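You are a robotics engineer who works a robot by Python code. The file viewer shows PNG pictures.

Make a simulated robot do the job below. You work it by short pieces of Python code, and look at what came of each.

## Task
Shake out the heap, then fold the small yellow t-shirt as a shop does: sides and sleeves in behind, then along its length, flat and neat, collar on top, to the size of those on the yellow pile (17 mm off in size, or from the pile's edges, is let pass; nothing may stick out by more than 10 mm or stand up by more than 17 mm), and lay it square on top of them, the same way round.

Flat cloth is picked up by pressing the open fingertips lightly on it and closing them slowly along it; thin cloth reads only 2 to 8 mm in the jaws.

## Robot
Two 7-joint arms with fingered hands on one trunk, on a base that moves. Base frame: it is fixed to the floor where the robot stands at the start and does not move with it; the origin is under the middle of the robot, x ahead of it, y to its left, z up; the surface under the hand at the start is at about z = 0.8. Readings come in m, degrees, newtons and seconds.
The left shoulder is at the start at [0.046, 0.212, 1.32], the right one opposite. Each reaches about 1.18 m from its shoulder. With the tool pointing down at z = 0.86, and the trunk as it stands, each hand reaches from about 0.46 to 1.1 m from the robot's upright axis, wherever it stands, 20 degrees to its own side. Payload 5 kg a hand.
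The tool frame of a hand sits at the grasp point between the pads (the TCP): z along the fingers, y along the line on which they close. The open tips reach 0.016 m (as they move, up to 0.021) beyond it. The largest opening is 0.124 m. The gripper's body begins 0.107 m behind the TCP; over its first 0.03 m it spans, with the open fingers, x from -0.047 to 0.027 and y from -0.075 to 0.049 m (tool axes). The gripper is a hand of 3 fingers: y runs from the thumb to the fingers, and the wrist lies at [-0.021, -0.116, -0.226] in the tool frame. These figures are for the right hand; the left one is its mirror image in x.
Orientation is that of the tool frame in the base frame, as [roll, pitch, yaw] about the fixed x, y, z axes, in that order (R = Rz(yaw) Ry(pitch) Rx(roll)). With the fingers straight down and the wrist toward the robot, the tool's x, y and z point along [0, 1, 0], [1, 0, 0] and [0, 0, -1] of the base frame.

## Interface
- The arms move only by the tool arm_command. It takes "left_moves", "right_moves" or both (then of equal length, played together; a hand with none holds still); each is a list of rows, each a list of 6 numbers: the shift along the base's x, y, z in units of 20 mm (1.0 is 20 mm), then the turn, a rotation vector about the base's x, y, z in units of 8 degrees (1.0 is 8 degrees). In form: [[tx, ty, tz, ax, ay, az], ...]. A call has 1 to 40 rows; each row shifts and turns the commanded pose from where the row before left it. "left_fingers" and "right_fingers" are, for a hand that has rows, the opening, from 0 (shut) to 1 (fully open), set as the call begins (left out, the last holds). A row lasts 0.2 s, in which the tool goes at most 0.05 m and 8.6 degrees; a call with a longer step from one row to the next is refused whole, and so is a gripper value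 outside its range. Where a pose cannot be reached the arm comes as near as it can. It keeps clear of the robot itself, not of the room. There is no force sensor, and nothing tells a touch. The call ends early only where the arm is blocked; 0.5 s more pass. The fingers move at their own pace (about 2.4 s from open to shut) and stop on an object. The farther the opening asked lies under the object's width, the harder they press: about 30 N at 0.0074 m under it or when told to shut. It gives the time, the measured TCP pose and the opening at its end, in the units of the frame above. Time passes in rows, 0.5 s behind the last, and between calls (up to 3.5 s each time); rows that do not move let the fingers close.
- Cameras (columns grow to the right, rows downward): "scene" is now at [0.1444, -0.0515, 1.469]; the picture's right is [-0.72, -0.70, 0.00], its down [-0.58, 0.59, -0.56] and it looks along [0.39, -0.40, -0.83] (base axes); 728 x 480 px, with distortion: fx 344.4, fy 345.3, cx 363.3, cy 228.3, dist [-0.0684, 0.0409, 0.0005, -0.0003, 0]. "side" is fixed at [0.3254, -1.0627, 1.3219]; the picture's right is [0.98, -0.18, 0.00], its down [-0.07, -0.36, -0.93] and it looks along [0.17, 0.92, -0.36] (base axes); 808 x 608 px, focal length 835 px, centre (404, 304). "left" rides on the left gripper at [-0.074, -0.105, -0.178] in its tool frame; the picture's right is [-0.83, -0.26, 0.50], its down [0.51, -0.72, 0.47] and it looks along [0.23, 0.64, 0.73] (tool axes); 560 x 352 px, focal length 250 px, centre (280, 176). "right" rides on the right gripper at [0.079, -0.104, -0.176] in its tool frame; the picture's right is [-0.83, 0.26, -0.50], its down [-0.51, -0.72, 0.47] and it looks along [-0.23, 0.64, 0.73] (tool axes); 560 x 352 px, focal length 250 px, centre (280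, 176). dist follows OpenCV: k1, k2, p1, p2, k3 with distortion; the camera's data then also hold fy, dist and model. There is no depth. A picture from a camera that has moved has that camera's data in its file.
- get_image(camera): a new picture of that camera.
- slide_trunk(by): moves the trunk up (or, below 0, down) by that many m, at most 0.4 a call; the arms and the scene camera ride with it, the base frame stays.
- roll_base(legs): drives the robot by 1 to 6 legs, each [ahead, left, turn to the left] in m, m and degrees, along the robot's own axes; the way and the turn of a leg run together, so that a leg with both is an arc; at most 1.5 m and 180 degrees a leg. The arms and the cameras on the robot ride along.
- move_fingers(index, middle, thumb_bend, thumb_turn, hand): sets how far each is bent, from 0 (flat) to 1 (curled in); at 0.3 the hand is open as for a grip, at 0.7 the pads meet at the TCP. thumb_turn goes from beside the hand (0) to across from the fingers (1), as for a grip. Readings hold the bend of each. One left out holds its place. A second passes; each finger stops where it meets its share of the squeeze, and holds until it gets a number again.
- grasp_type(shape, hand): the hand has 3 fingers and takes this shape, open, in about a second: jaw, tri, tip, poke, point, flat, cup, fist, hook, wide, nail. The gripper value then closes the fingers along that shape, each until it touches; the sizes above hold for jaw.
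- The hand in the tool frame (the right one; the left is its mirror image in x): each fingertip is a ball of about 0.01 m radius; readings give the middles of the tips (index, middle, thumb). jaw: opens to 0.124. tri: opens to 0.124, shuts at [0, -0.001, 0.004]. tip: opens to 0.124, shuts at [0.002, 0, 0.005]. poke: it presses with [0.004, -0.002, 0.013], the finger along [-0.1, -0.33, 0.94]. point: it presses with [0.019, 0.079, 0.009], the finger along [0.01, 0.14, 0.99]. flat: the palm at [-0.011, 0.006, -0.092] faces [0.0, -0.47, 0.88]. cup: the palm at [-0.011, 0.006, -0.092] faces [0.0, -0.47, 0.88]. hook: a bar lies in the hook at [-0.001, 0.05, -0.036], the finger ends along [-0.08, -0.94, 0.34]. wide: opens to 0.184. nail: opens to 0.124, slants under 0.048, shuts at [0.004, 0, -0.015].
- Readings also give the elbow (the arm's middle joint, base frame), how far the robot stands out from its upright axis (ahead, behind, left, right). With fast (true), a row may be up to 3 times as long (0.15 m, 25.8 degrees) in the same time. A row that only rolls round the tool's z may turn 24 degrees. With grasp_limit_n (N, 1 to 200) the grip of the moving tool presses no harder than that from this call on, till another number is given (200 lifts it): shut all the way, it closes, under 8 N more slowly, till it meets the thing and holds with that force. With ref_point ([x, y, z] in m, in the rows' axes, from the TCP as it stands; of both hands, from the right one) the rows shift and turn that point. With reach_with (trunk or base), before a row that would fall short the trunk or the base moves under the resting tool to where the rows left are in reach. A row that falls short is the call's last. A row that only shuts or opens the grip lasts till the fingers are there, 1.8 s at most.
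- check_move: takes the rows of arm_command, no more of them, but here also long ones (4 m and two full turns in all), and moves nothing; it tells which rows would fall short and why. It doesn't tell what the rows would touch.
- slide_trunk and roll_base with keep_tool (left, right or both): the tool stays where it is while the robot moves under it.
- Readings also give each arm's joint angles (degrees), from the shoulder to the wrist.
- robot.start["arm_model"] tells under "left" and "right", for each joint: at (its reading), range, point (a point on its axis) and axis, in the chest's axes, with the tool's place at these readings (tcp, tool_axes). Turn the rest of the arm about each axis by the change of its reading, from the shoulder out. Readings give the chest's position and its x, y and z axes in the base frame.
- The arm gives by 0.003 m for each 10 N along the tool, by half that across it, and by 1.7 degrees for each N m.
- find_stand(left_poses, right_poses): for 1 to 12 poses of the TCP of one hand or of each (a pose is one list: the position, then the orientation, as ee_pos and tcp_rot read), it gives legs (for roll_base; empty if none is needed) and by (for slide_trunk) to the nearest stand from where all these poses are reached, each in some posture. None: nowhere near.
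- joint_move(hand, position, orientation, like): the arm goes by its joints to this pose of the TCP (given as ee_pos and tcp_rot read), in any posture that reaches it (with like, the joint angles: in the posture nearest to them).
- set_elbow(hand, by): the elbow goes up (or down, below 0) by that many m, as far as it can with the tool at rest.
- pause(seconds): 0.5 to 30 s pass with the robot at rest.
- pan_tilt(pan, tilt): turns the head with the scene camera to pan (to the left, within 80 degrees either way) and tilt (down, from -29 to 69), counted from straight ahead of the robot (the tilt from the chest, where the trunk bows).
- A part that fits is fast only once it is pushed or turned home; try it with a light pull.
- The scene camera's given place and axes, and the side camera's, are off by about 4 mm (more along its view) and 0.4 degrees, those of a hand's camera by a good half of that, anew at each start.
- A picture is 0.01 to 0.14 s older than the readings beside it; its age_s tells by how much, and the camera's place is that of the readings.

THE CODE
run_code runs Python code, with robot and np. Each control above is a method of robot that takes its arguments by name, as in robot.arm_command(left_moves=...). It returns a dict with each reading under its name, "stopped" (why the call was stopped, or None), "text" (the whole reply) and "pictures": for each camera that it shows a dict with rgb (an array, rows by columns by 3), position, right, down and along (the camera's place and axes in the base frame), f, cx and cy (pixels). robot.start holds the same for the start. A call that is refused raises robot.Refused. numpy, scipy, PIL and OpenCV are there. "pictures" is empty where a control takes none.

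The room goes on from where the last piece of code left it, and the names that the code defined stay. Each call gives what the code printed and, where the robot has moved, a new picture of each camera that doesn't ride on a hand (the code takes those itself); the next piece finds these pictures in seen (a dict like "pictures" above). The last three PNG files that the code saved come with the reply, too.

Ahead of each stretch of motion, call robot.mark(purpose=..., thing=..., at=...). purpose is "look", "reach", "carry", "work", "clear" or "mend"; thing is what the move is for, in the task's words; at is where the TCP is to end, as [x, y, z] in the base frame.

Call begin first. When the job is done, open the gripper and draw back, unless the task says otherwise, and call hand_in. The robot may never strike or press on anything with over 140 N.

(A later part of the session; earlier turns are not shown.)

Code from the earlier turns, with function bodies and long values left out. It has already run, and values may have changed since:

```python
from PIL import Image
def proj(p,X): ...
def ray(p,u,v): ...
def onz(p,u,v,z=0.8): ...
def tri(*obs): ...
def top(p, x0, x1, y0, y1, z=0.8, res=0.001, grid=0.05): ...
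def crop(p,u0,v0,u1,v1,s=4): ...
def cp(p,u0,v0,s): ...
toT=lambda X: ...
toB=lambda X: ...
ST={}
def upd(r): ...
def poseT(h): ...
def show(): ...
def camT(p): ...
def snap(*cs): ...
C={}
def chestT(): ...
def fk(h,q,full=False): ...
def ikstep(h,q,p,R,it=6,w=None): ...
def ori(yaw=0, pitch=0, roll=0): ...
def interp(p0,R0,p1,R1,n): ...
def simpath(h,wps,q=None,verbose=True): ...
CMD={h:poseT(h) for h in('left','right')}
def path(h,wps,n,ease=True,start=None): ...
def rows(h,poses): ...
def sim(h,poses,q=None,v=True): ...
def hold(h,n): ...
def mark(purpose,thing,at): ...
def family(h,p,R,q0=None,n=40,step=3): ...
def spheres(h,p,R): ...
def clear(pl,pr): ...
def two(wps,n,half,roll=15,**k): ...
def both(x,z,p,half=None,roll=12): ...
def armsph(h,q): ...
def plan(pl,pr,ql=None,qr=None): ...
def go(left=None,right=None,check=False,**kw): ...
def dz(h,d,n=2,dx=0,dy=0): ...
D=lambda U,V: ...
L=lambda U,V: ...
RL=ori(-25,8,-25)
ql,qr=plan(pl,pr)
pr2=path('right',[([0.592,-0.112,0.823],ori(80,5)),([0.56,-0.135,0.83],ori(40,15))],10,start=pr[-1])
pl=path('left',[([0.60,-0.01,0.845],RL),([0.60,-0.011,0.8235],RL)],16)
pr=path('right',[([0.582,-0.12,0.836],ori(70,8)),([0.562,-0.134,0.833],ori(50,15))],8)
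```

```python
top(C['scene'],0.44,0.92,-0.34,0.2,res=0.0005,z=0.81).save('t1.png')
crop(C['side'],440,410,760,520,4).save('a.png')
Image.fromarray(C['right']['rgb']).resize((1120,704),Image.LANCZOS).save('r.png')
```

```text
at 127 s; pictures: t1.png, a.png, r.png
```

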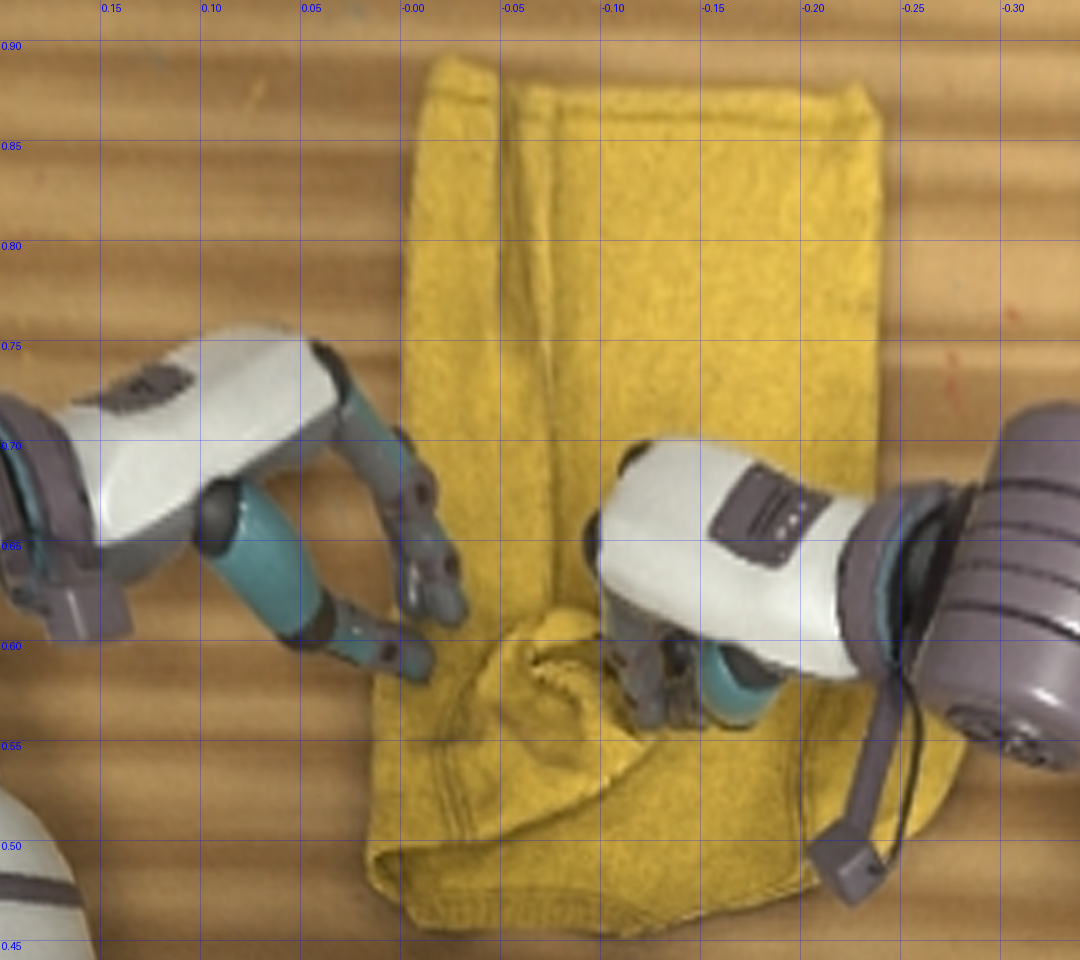

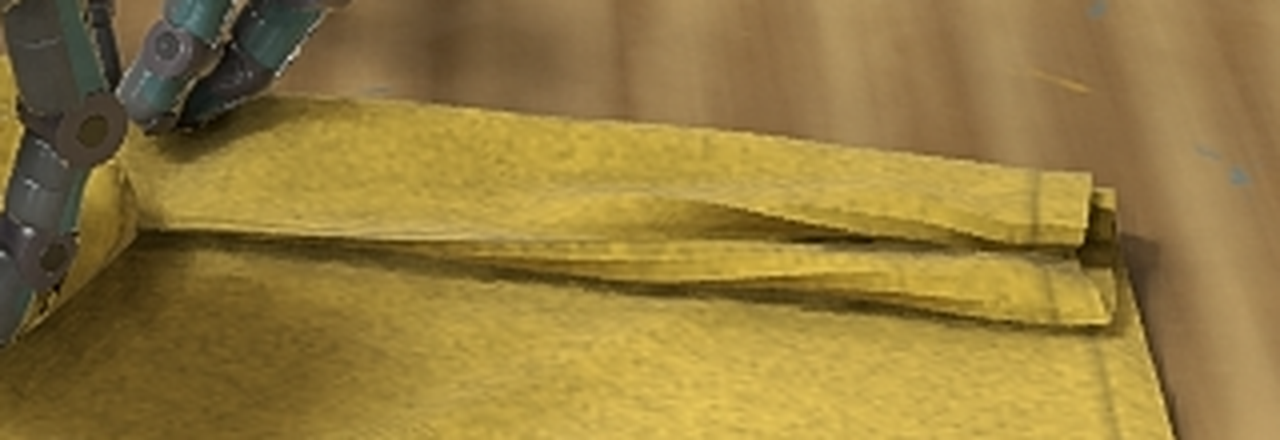

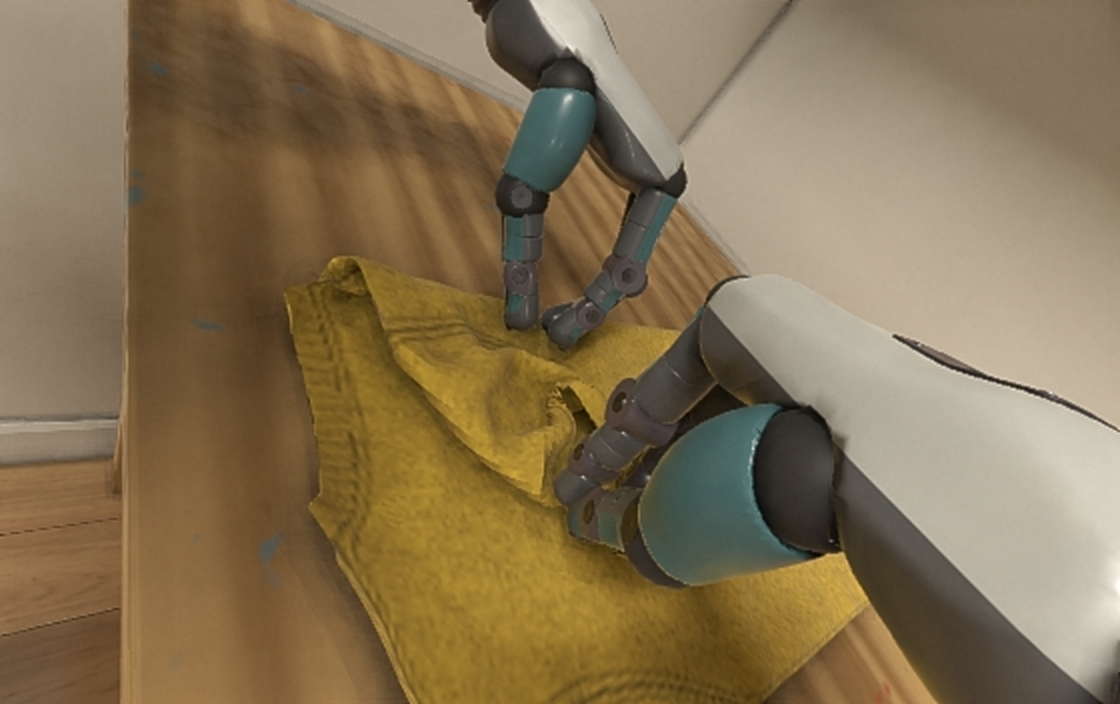

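```python
mark('mend','t-shirt left sleeve',[0.56,-0.2,0.88])
go(right=path('right',[([0.568,-0.129,0.827],ori(52,15))],2))
go(right=hold('right',1),rf=0.16)
pr=path('right',[([0.563,-0.145,0.842],ori(55,15)),([0.555,-0.21,0.89],ori(65,8))],7)
go(right=pr)
snap()
top(C['scene'],0.44,0.92,-0.34,0.2,res=0.0005,z=0.81).save('t1.png')
Image.fromarray(C['right']['rgb']).resize((1400,880),Image.LANCZOS).save('r.png')
crop(C['left'],230,120,480,352,4).save('l.png')
```

```text
right meas-cmd mm [-0.2 -0.3 -0.6] deg [-0.3  0.2 -0.1] tips [[0.0101, 0.003, 0.0046], [-0.0179, 0.0002, 0.0039], [-0.0012, -0.0065, 0.0031]] bend [0.7, 0.72, 0.7, 1.0]
t 127.5 stopped None base [-0.0791, -0.1542, -19.8] chest [ 0.0068 -0.1698  1.3262]
left p [ 0.5999 -0.0108  0.823 ] y [ 0.9  -0.42  0.14] z [-0.07 -0.43 -0.9 ] gap 0.0044 elbow [0.099 0.175 0.865] q [23.3, 16.0, 0.9, 108.0, 52.8, -75.4, -11.4]
right p [ 0.5678 -0.1293  0.8264] y [0.6  0.76 0.25] z [ 0.16  0.2  -0.97] gap 0.0 elbow [ 0.289 -0.674  1.045] q [60.7, 41.6, -72.9, 114.7, 32.2, -40.2, 25.2]
right meas-cmd mm [-0.4 -0.4 -0.6] deg [-0.3  0.2 -0.1] tips [[0.0081, 0.0185, 0.0047], [-0.0162, 0.0205, 0.0044], [0.0004, -0.0209, 0.0045]] bend [0.64, 0.64, 0.63, 1.0]
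t 128.7 stopped None base [-0.0791, -0.1542, -19.8] chest [ 0.0067 -0.1699  1.3261]
left p [ 0.5999 -0.0107  0.8229] y [ 0.9  -0.42  0.14] z [-0.06 -0.43 -0.9 ] gap 0.0044 elbow [0.099 0.175 0.865] q [23.3, 16.0, 1.0, 108.0, 52.8, -75.4, -11.4]
right p [ 0.5676 -0.1294  0.8264] y [0.6  0.76 0.25] z [ 0.16  0.2  -0.97] gap 0.0198 elbow [ 0.289 -0.674  1.045] q [60.7, 41.7, -72.8, 114.7, 32.2, -40.2, 25.3]
right meas-cmd mm [-0.6 -0.6 -1.2] deg [ 0.  -0.1 -0.2] tips [[0.0081, 0.0185, 0.0047], [-0.0146, 0.0203, 0.0054], [0.0004, -0.0209, 0.0045]] bend [0.64, 0.64, 0.63, 1.0]
t 130.6 stopped None base [-0.0791, -0.1542, -19.8] chest [ 0.0068 -0.1698  1.3259]
left p [ 0.5998 -0.0109  0.823 ] y [ 0.9  -0.42  0.14] z [-0.06 -0.43 -0.9 ] gap 0.0036 elbow [0.099 0.175 0.865] q [23.4, 16.0, 1.0, 108.1, 52.8, -75.5, -11.4]
right p [ 0.5544 -0.2106  0.8888] y [0.42 0.9  0.14] z [ 0.06  0.13 -0.99] gap 0.0198 elbow [ 0.301 -0.738  1.154] q [76.6, 52.2, -81.1, 118.2, 63.8, -39.4, 1.4]
at 131 s; pictures: scene, side, t1.png, r.png, l.png
```

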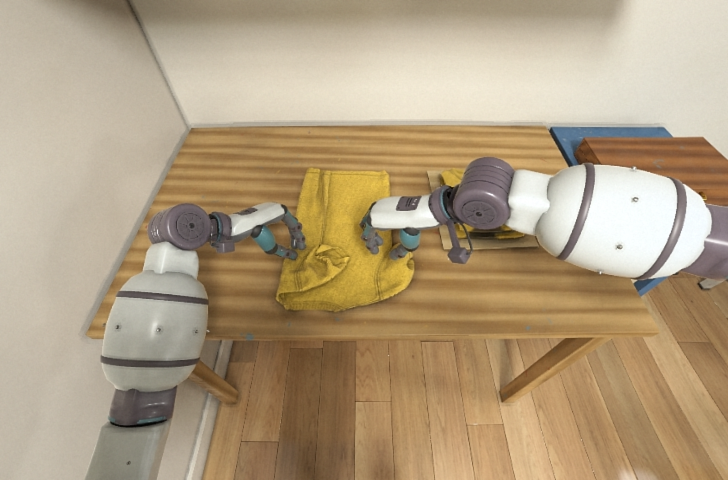

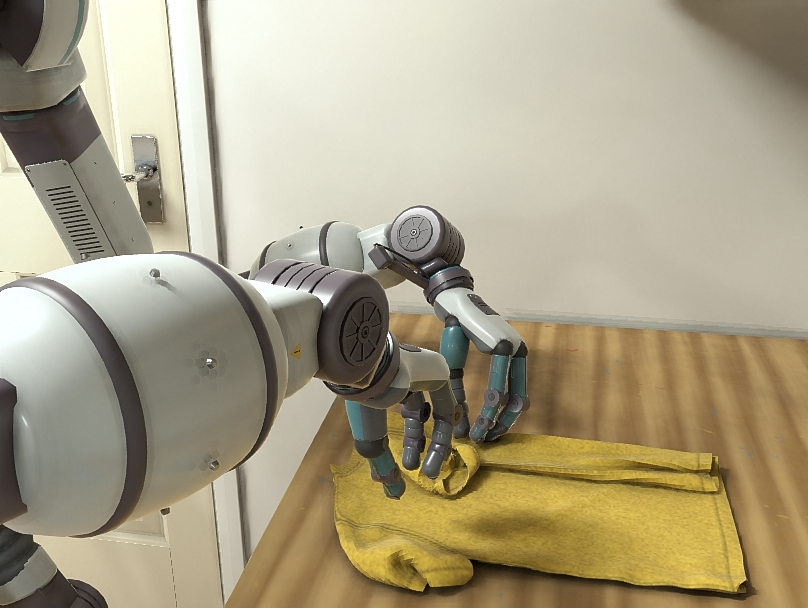

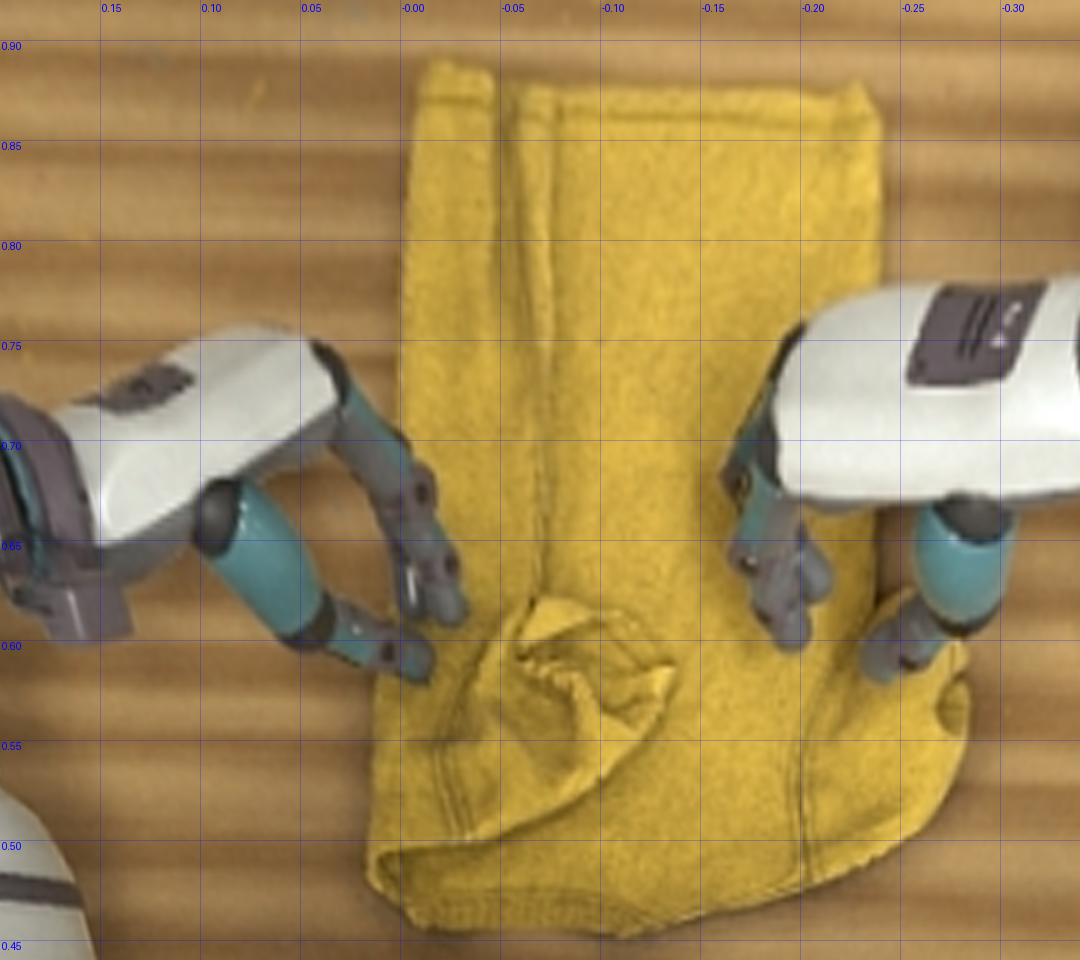

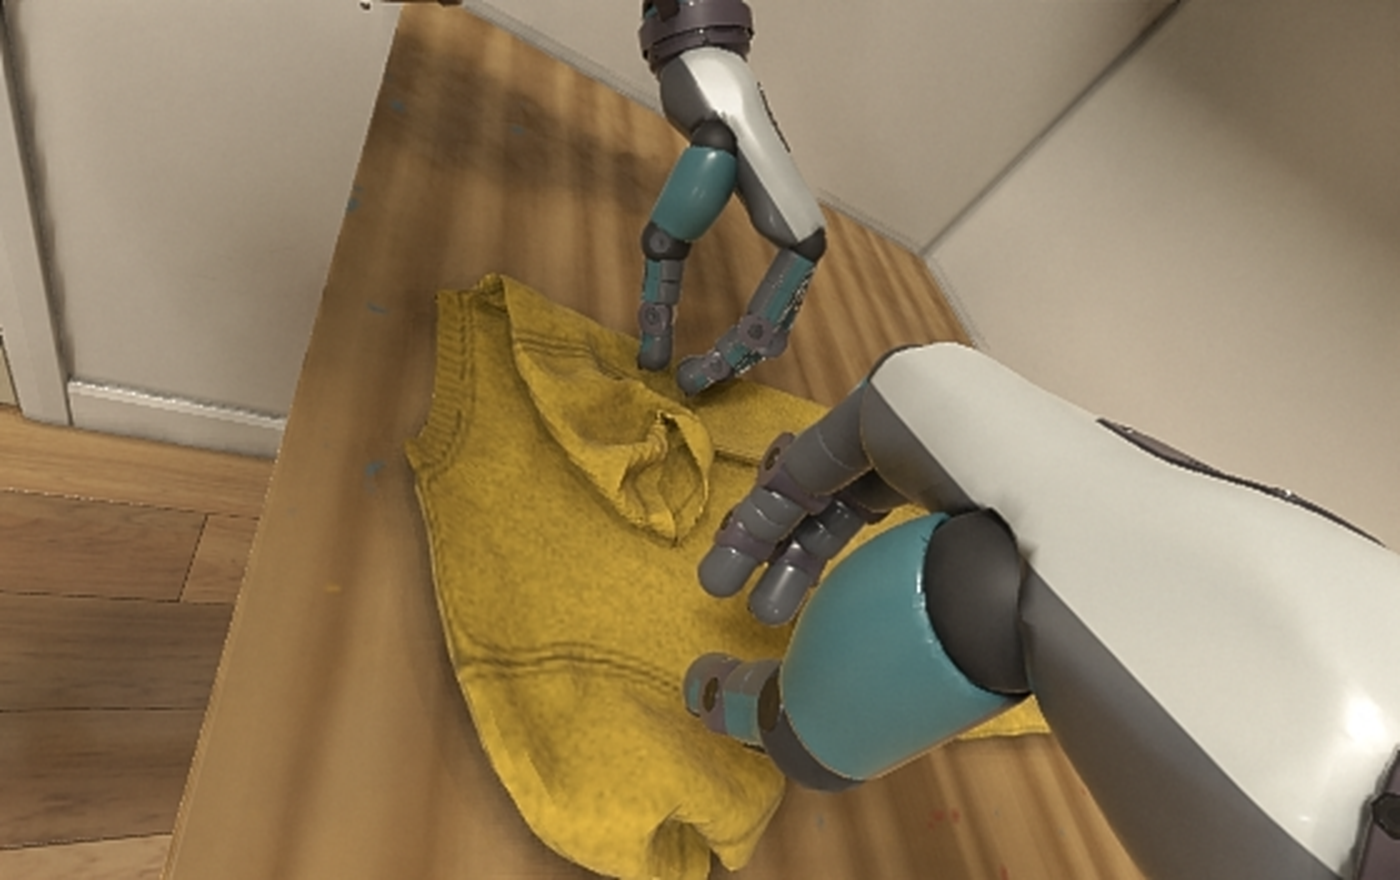

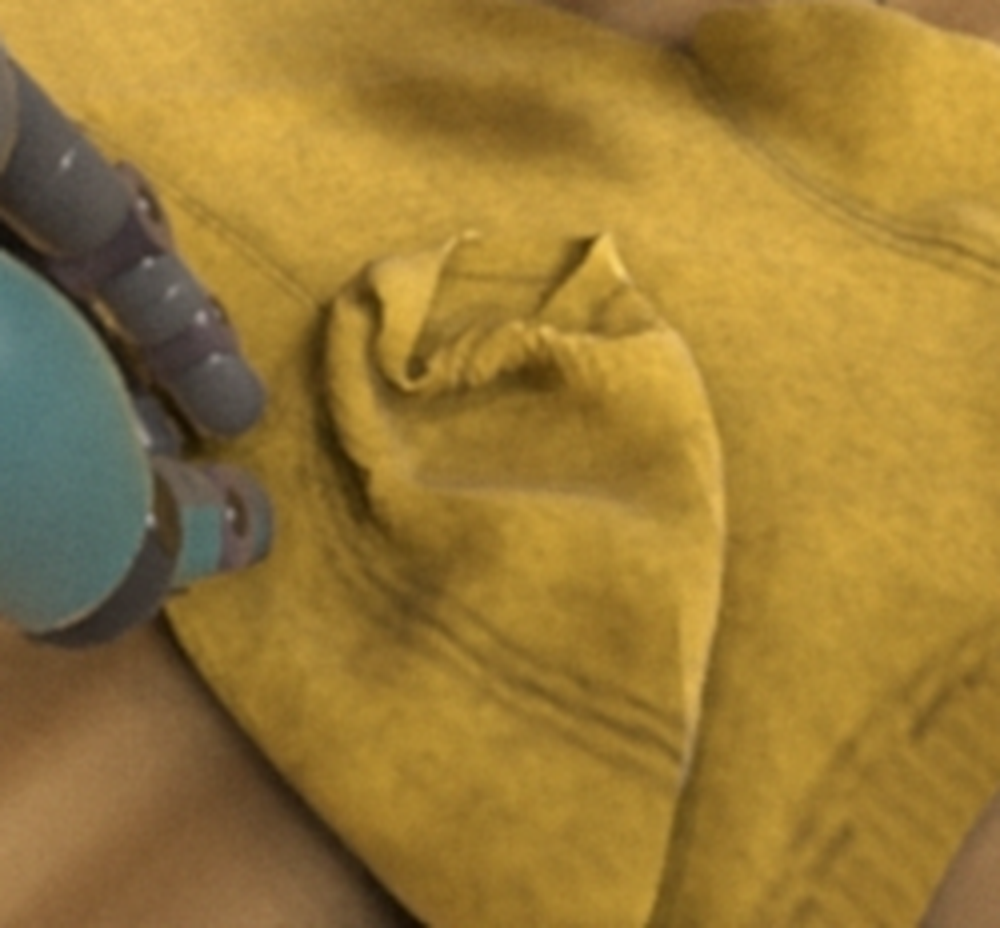

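```python
A=crop(C['scene'],296,232,356,292,12); B=crop(C['right'],225,145,305,225,9)
W=Image.new('RGB',(1440,720)); W.paste(A,(0,0)); W.paste(B,(720,0)); W.save('a.png')
A=crop(C['left'],300,165,420,265,7); B=crop(C['side'],410,430,500,505,8)
W=Image.new('RGB',(1560,700)); W.paste(A,(0,0)); W.paste(B,(840,0)); W.save('b.png')
```

```text
at 131 s; pictures: a.png, b.png
```

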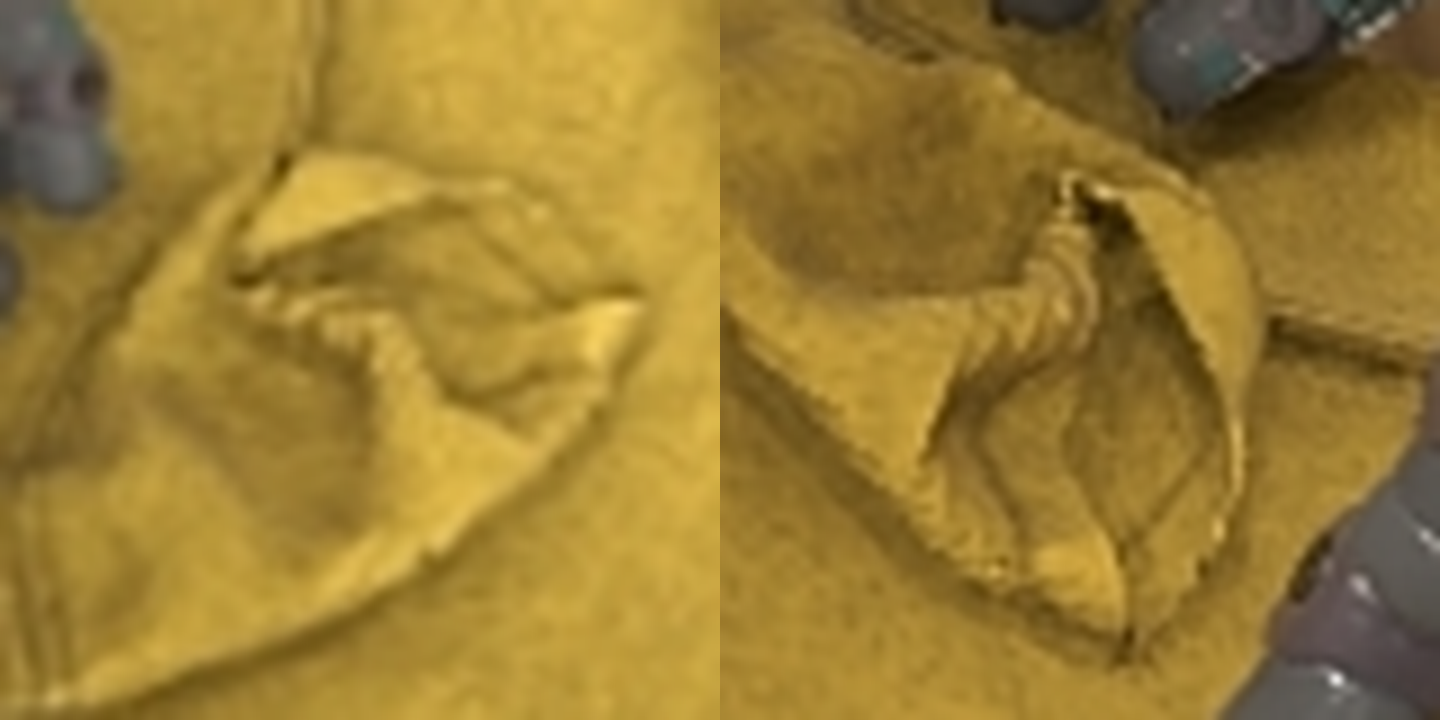

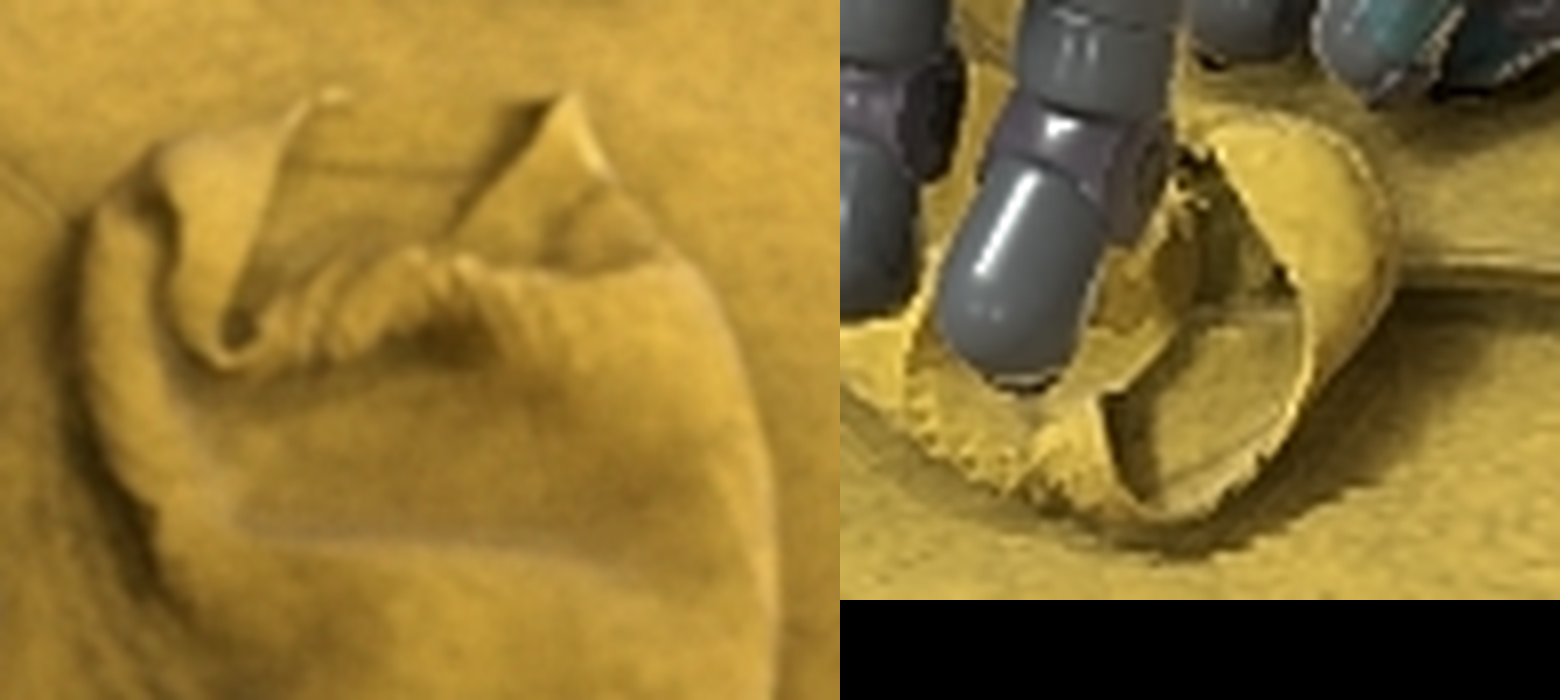

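```python
S=cp(C['scene'],296,232,12); R0_=cp(C['right'],225,145,9); R=lambda U,V:R0_(U-720,V); L=cp(C['left'],300,165,7)
for n,a,b,c in[('corner',(640,300),(1128,650),(575,95)),('crest',(240,280),(1072,178),(235,360)),('ridge end',(540,450),(925,490),(670,250)),('rim',(435,190),(1225,400),(300,105))]:
    print(n,*tri(S(*a),R(*b),L(*c)))
r=upd(robot.grasp_type(shape='tip',hand='right')); print(ST['right_fingertips'],ST['right_bend'])
pl=path('left',[([0.61,-0.005,0.86],ori(-30,8,-20)),([0.76,-0.02,0.885],ori(-65,5,0)),([0.845,-0.04,0.852],ori(-85,0,0))],15)
pr=path('right',[([0.565,-0.17,0.885],ori(60,8)),([0.583,-0.108,0.852],ori(55,8))],15)
plan(pl,pr)
mark('mend','t-shirt left fold and sleeve',[0.845,-0.04,0.828])
go(left=pl,right=pr,lf=0.17,rf=0.0)
snap()
crop(C['right'],150,130,400,352,4).save('r.png')
Image.fromarray(C['left']['rgb']).resize((1120,704),Image.LANCZOS).save('l.png')
top(C['scene'],0.44,0.92,-0.34,0.2,res=0.0005,z=0.81).save('t1.png')
```

```text
corner [ 0.5836 -0.1364  0.8136] [array([-0.4,  0.3]), array([0.1, 0.4]), array([ 0. , -0.5])]
crest [ 0.581  -0.0585  0.8239] [array([-1.7,  0.4]), array([0.2, 1.6]), array([ 1.3, -2.1])]
ridge end [ 0.553  -0.117   0.8147] [array([-1.1, -1. ]), array([0.4, 1.7]), array([2.8, 1.4])]
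rim [ 0.6024 -0.0968  0.8254] [array([-0.5, -0.3]), array([0.6, 0.5]), array([1.3, 0.8])]
[[-0.0004, 0.0692, 0.0025], [-0.0133, -0.0042, -0.0506], [-0.0005, -0.0717, 0.0028]] [0.31, 0.9, 0.3, 0.97]
arm-arm 0.115  maxY 0.274 elbowY 0.209 table 0.085 under shelf z 1.17 err 0.0000 q6 -87 
   ql [ 71.  13. -24.  49.  63. -87. -74.] qr [ 71.  38. -79. 112.  43. -47.  23.] elbows [0.42 0.13 1.06] [ 0.35 -0.65  1.08]
left meas-cmd mm [ 0.   0.3 -0.5] deg [-0.2  0.2  0. ] tips [[-0.0081, 0.0201, 0.0048], [0.0158, 0.0215, 0.0057], [-0.0001, -0.0213, 0.0042]] bend [0.63, 0.63, 0.64, 1.0]
right meas-cmd mm [ 0.1 -0.1 -0.9] deg [-0.2  0.1  0.1] tips [[0.003, 0.0177, 0.006], [-0.0131, -0.0053, -0.0565], [0.0005, -0.0264, 0.0045]] bend [0.64, 0.93, 0.6, 1.0]
t 135.1 stopped None base [-0.0792, -0.1541, -19.8] chest [ 0.0066 -0.1696  1.3259]
left p [ 0.845  -0.0397  0.8515] y [ 0.09 -1.    0.  ] z [-0. -0. -1.] gap 0.019 elbow [0.418 0.132 1.058] q [70.9, 12.7, -24.1, 49.1, 62.6, -87.0, -74.6]
right p [ 0.5831 -0.1081  0.8511] y [0.57 0.81 0.14] z [ 0.08  0.11 -0.99] gap 0.0226 elbow [ 0.347 -0.648  1.082] q [71.1, 37.9, -78.3, 112.0, 43.0, -46.8, 22.3]
at 136 s; pictures: scene, side, r.png, l.png, t1.png
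```

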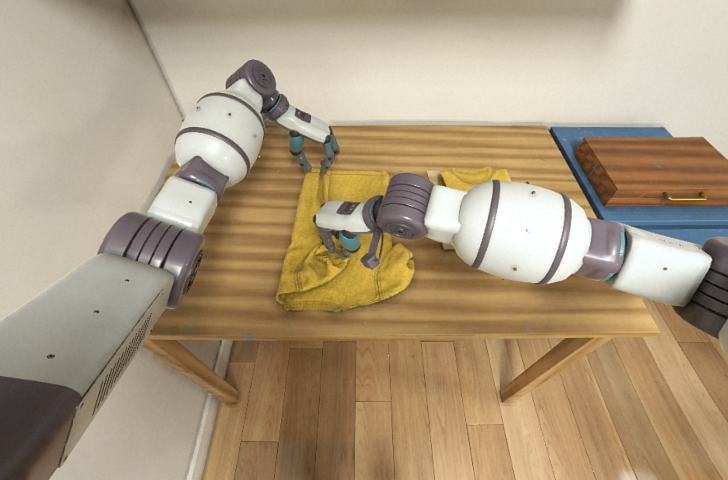

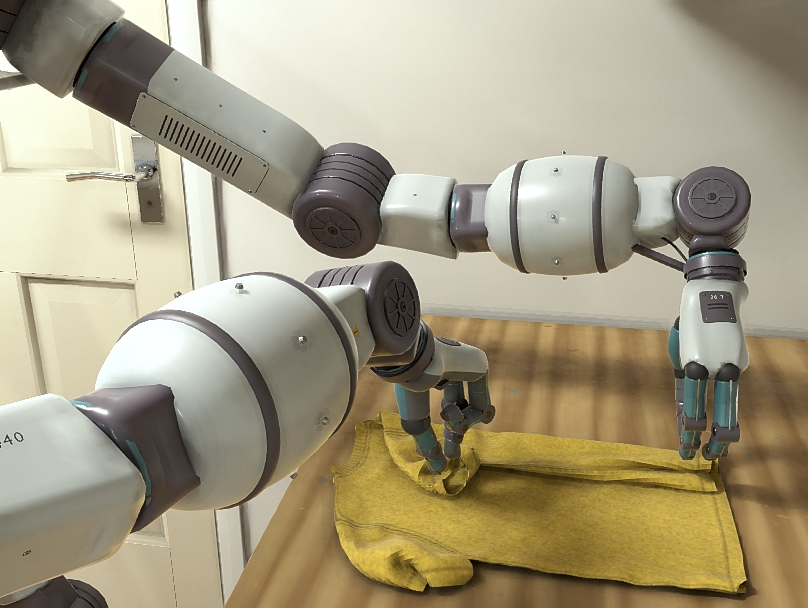

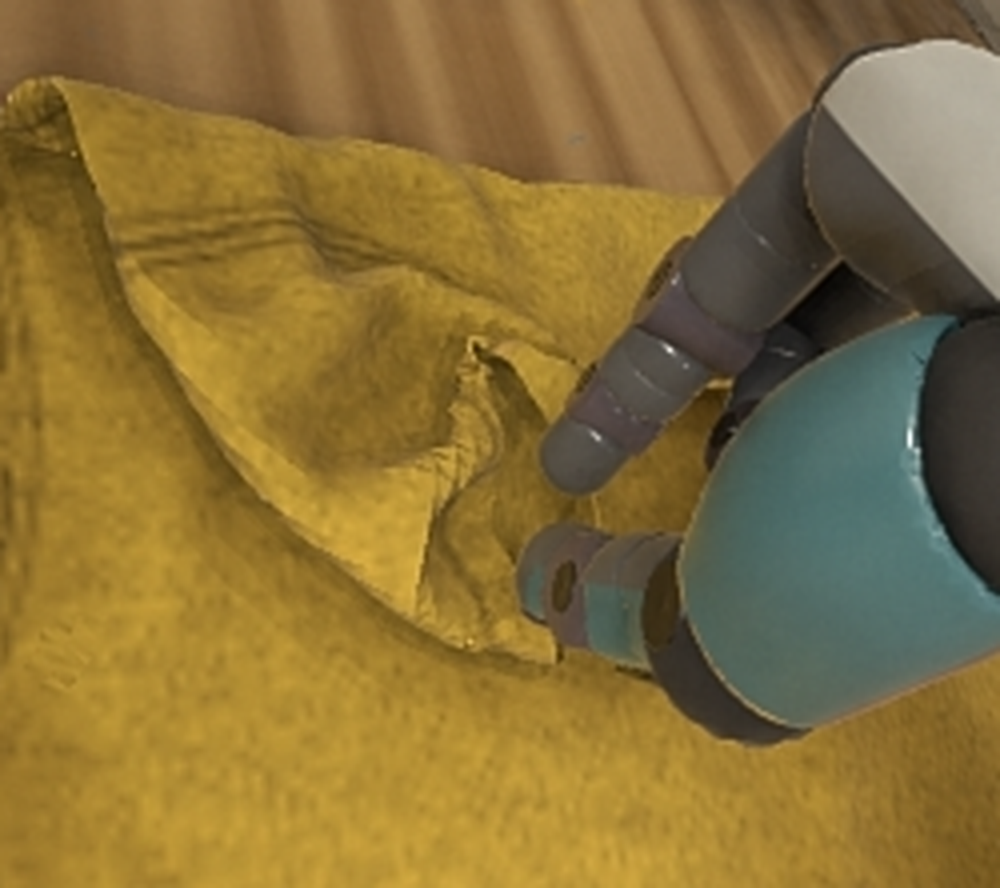

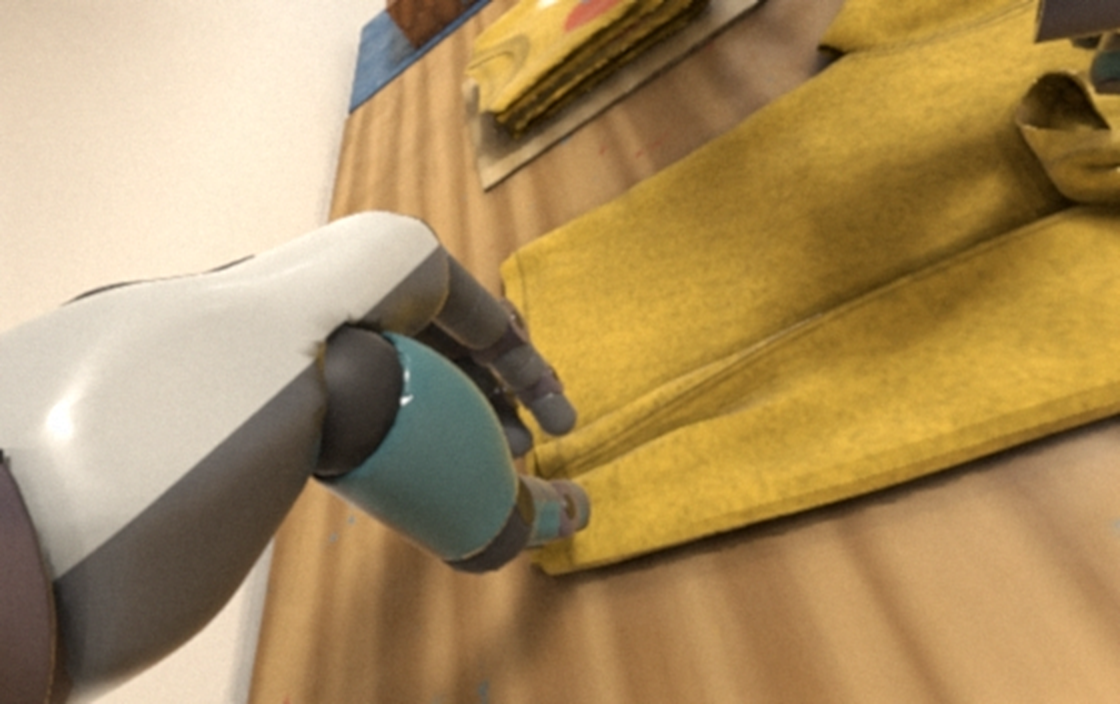

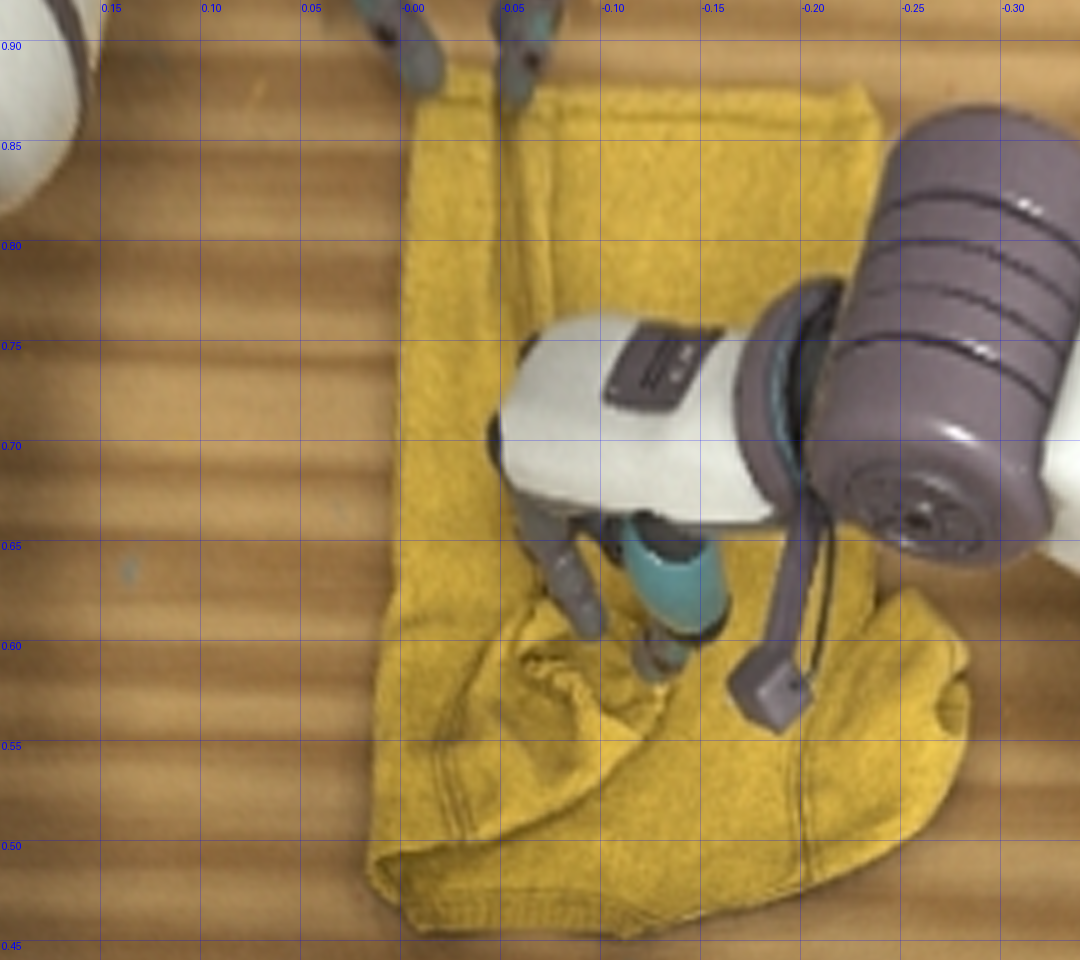

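```python
def at_tip(pt,R,tip): return (np.array(pt)-R@np.array(tip),R)
go(right=path('right',[([0.580,-0.107,0.826],ori(60,8))],4))
th=np.array(ST['right_fingertips'][2]); print(th)
T0=np.array([0.570,-0.124,0.8125])
go(right=path('right',[at_tip(T0,ori(60,8),th)],2))
snap('right'); crop(C['right'],150,130,400,352,3).save('r0.png')
go(right=path('right',[at_tip(T0,ori(50,4),[0,-0.041,0.004])],5,ease=False),rf=0.5)
go(right=path('right',[at_tip(T0,ori(28,3),[0,-0.050,0.004])],6),rf=0.65)
snap()
crop(C['right'],150,100,400,352,4).save('r.png')
crop(C['side'],380,400,560,520,6).save('a.png')
```

```text
right meas-cmd mm [ 0.7  0.1 -0.9] deg [-0.2 -0.2  0.2] tips [[0.0036, 0.0035, 0.0056], [-0.013, -0.0042, -0.0659], [-0.0006, -0.0086, 0.003]] bend [0.7, 0.98, 0.71, 1.0]
t 137.0 stopped None base [-0.0791, -0.1542, -19.8] chest [ 0.0067 -0.1699  1.3264]
left p [ 0.8451 -0.0398  0.8513] y [ 0.09 -1.    0.  ] z [-0. -0. -1.] gap 0.019 elbow [0.417 0.132 1.058] q [70.8, 12.7, -24.1, 49.1, 62.5, -86.9, -74.7]
right p [ 0.5807 -0.1069  0.8251] y [0.49 0.86 0.14] z [ 0.07  0.12 -0.99] gap 0.0 elbow [ 0.35  -0.647  1.086] q [72.0, 37.8, -81.6, 109.1, 47.0, -41.7, 15.5]
[-0.0006 -0.0086  0.003 ]
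right meas-cmd mm [0.4 1.7 3.8] deg [ 0.  -0.4  0.2] tips [[0.0043, 0.0053, 0.0043], [-0.0131, -0.0022, -0.0709], [-0.0021, -0.0071, 0.0027]] bend [0.7, 1.0, 0.71, 1.0]
t 137.8 stopped None base [-0.0791, -0.1541, -19.8] chest [ 0.0054 -0.1698  1.3266]
left p [ 0.844  -0.0395  0.8519] y [ 0.09 -1.    0.  ] z [-0. -0. -1.] gap 0.019 elbow [0.417 0.132 1.058] q [70.8, 12.6, -24.1, 49.1, 62.6, -86.9, -74.7]
right p [ 0.5739 -0.115   0.8205] y [0.49 0.86 0.14] z [ 0.08  0.12 -0.99] gap 0.0 elbow [ 0.342 -0.655  1.084] q [71.1, 38.9, -81.6, 109.8, 46.4, -40.8, 15.4]
right meas-cmd mm [-0.2 -0.3  0. ] deg [-0.3  0.4 -0.1] tips [[0.0042, 0.0119, -0.0006], [-0.0138, -0.005, -0.0611], [0.0018, -0.0181, -0.0008]] bend [0.71, 0.95, 0.59, 1.0]
t 139.3 stopped None base [-0.0792, -0.1542, -19.8] chest [ 0.0064 -0.1702  1.3263]
left p [ 0.8445 -0.0397  0.8516] y [ 0.09 -1.    0.  ] z [-0. -0. -1.] gap 0.019 elbow [0.417 0.132 1.058] q [70.8, 12.7, -24.1, 49.2, 62.5, -86.9, -74.6]
right p [ 0.5959 -0.0932  0.8194] y [0.64 0.76 0.06] z [ 0.04  0.05 -1.  ] gap 0.04 elbow [ 0.358 -0.614  1.064] q [70.0, 33.2, -78.5, 107.3, 39.2, -51.9, 27.3]
right meas-cmd mm [-0.6 -0.5  1.9] deg [-0.2  0.6  0.3] tips [[0.0008, 0.0411, 0.0061], [-0.0129, -0.0041, -0.0584], [0.0, -0.0508, 0.0044]] bend [0.49, 0.93, 0.42, 0.99]
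t 141.3 stopped None base [-0.0791, -0.1542, -19.8] chest [ 0.0061 -0.1703  1.3259]
left p [ 0.8443 -0.0398  0.8523] y [ 0.09 -1.    0.  ] z [-0. -0. -1.] gap 0.019 elbow [0.418 0.132 1.058] q [70.9, 12.7, -24.1, 49.3, 62.6, -87.0, -74.5]
right p [ 0.6133 -0.1011  0.821 ] y [0.88 0.47 0.04] z [ 0.04  0.02 -1.  ] gap 0.0738 elbow [ 0.347 -0.589  1.031] q [65.4, 29.8, -73.5, 108.4, 24.6, -66.1, 48.4]
at 142 s; pictures: scene, side, r0.png, r.png, a.png
```

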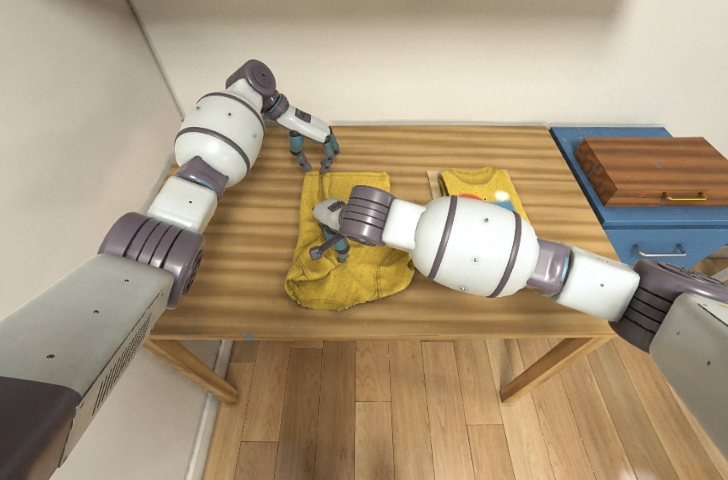

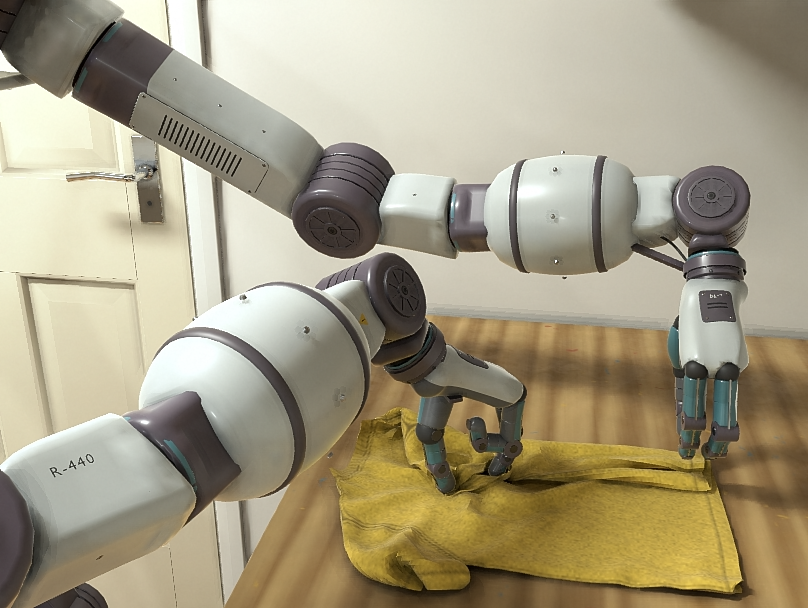

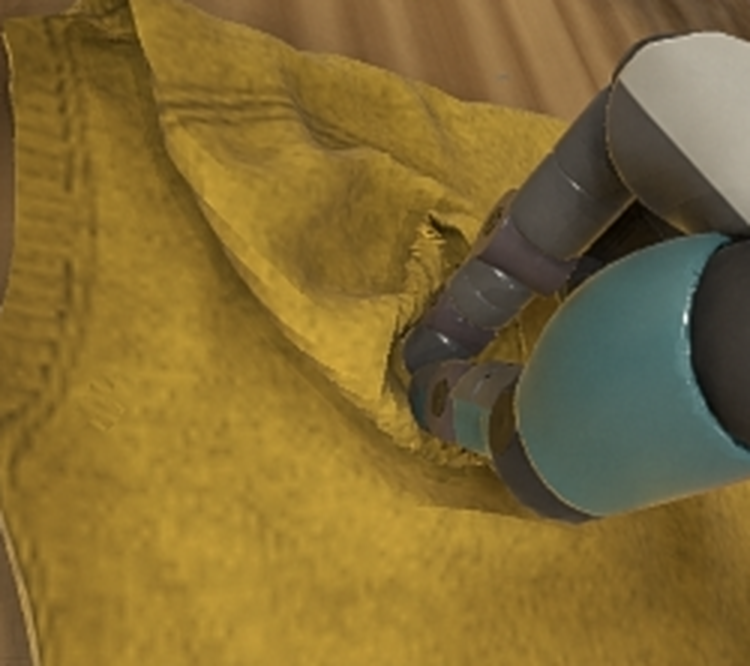

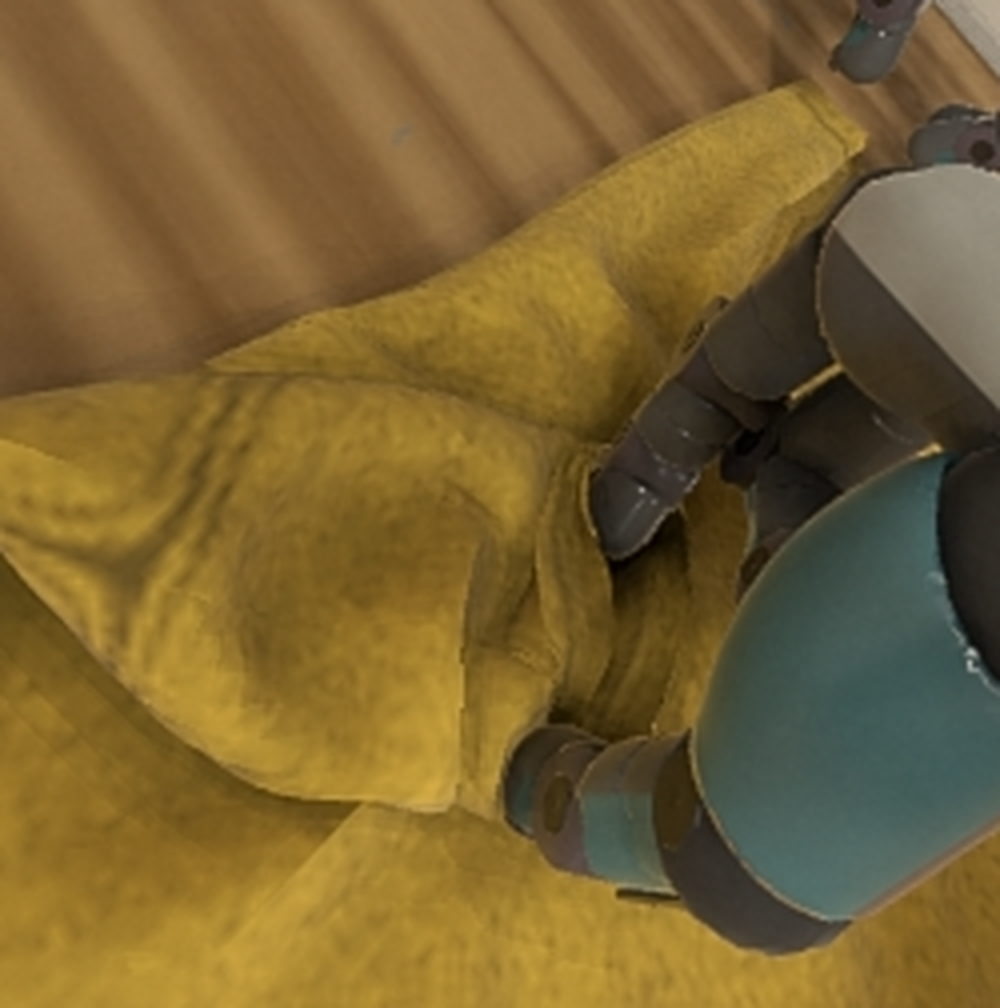

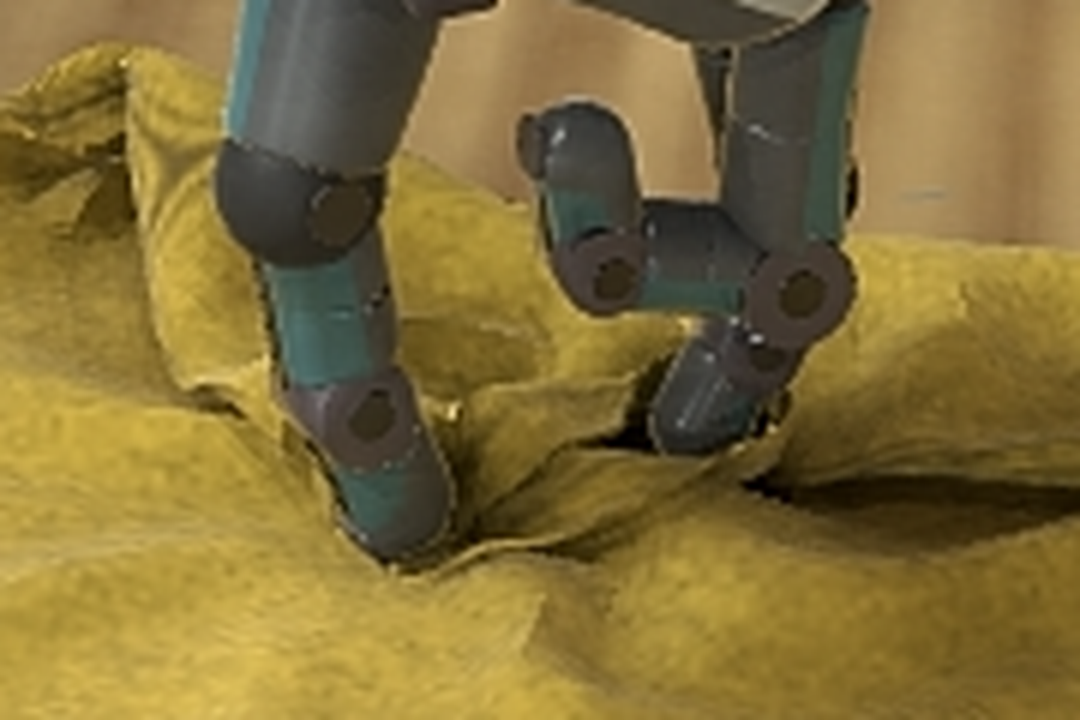

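```python
p,R=CMD['right']
pr=path('right',[(p+[0,0,0.035],R),([0.56,-0.27,0.90],ori(50,5))],10)
mark('clear','t-shirt left sleeve',[0.56,-0.27,0.9])
go(right=pr,rf=0.55)
snap()
top(C['scene'],0.44,0.92,-0.34,0.2,res=0.0005,z=0.81).save('t1.png')
Image.fromarray(C['right']['rgb']).resize((1400,880),Image.LANCZOS).save('r.png')
Image.fromarray(C['left']['rgb']).resize((1120,704),Image.LANCZOS).save('l.png')
```

```text
right meas-cmd mm [ 0.6 -0.1 -0. ] deg [-0.1 -0.1 -0.1] tips [[-0.0007, 0.0448, 0.0042], [-0.0125, -0.0037, -0.0574], [-0.0006, -0.0453, 0.0036]] bend [0.47, 0.93, 0.51, 1.0]
t 144.6 stopped None base [-0.0791, -0.1542, -19.8] chest [ 0.0069 -0.1702  1.3258]
left p [ 0.8446 -0.0398  0.8519] y [ 0.09 -1.    0.  ] z [-0. -0. -1.] gap 0.019 elbow [0.418 0.133 1.057] q [70.9, 12.7, -24.1, 49.4, 62.6, -87.0, -74.5]
right p [ 0.5606 -0.2701  0.9   ] y [0.64 0.76 0.09] z [ 0.06  0.07 -1.  ] gap 0.0663 elbow [ 0.26  -0.764  1.148] q [70.3, 57.0, -72.7, 122.4, 52.7, -47.0, 17.8]
at 145 s; pictures: scene, side, t1.png, r.png, l.png
```

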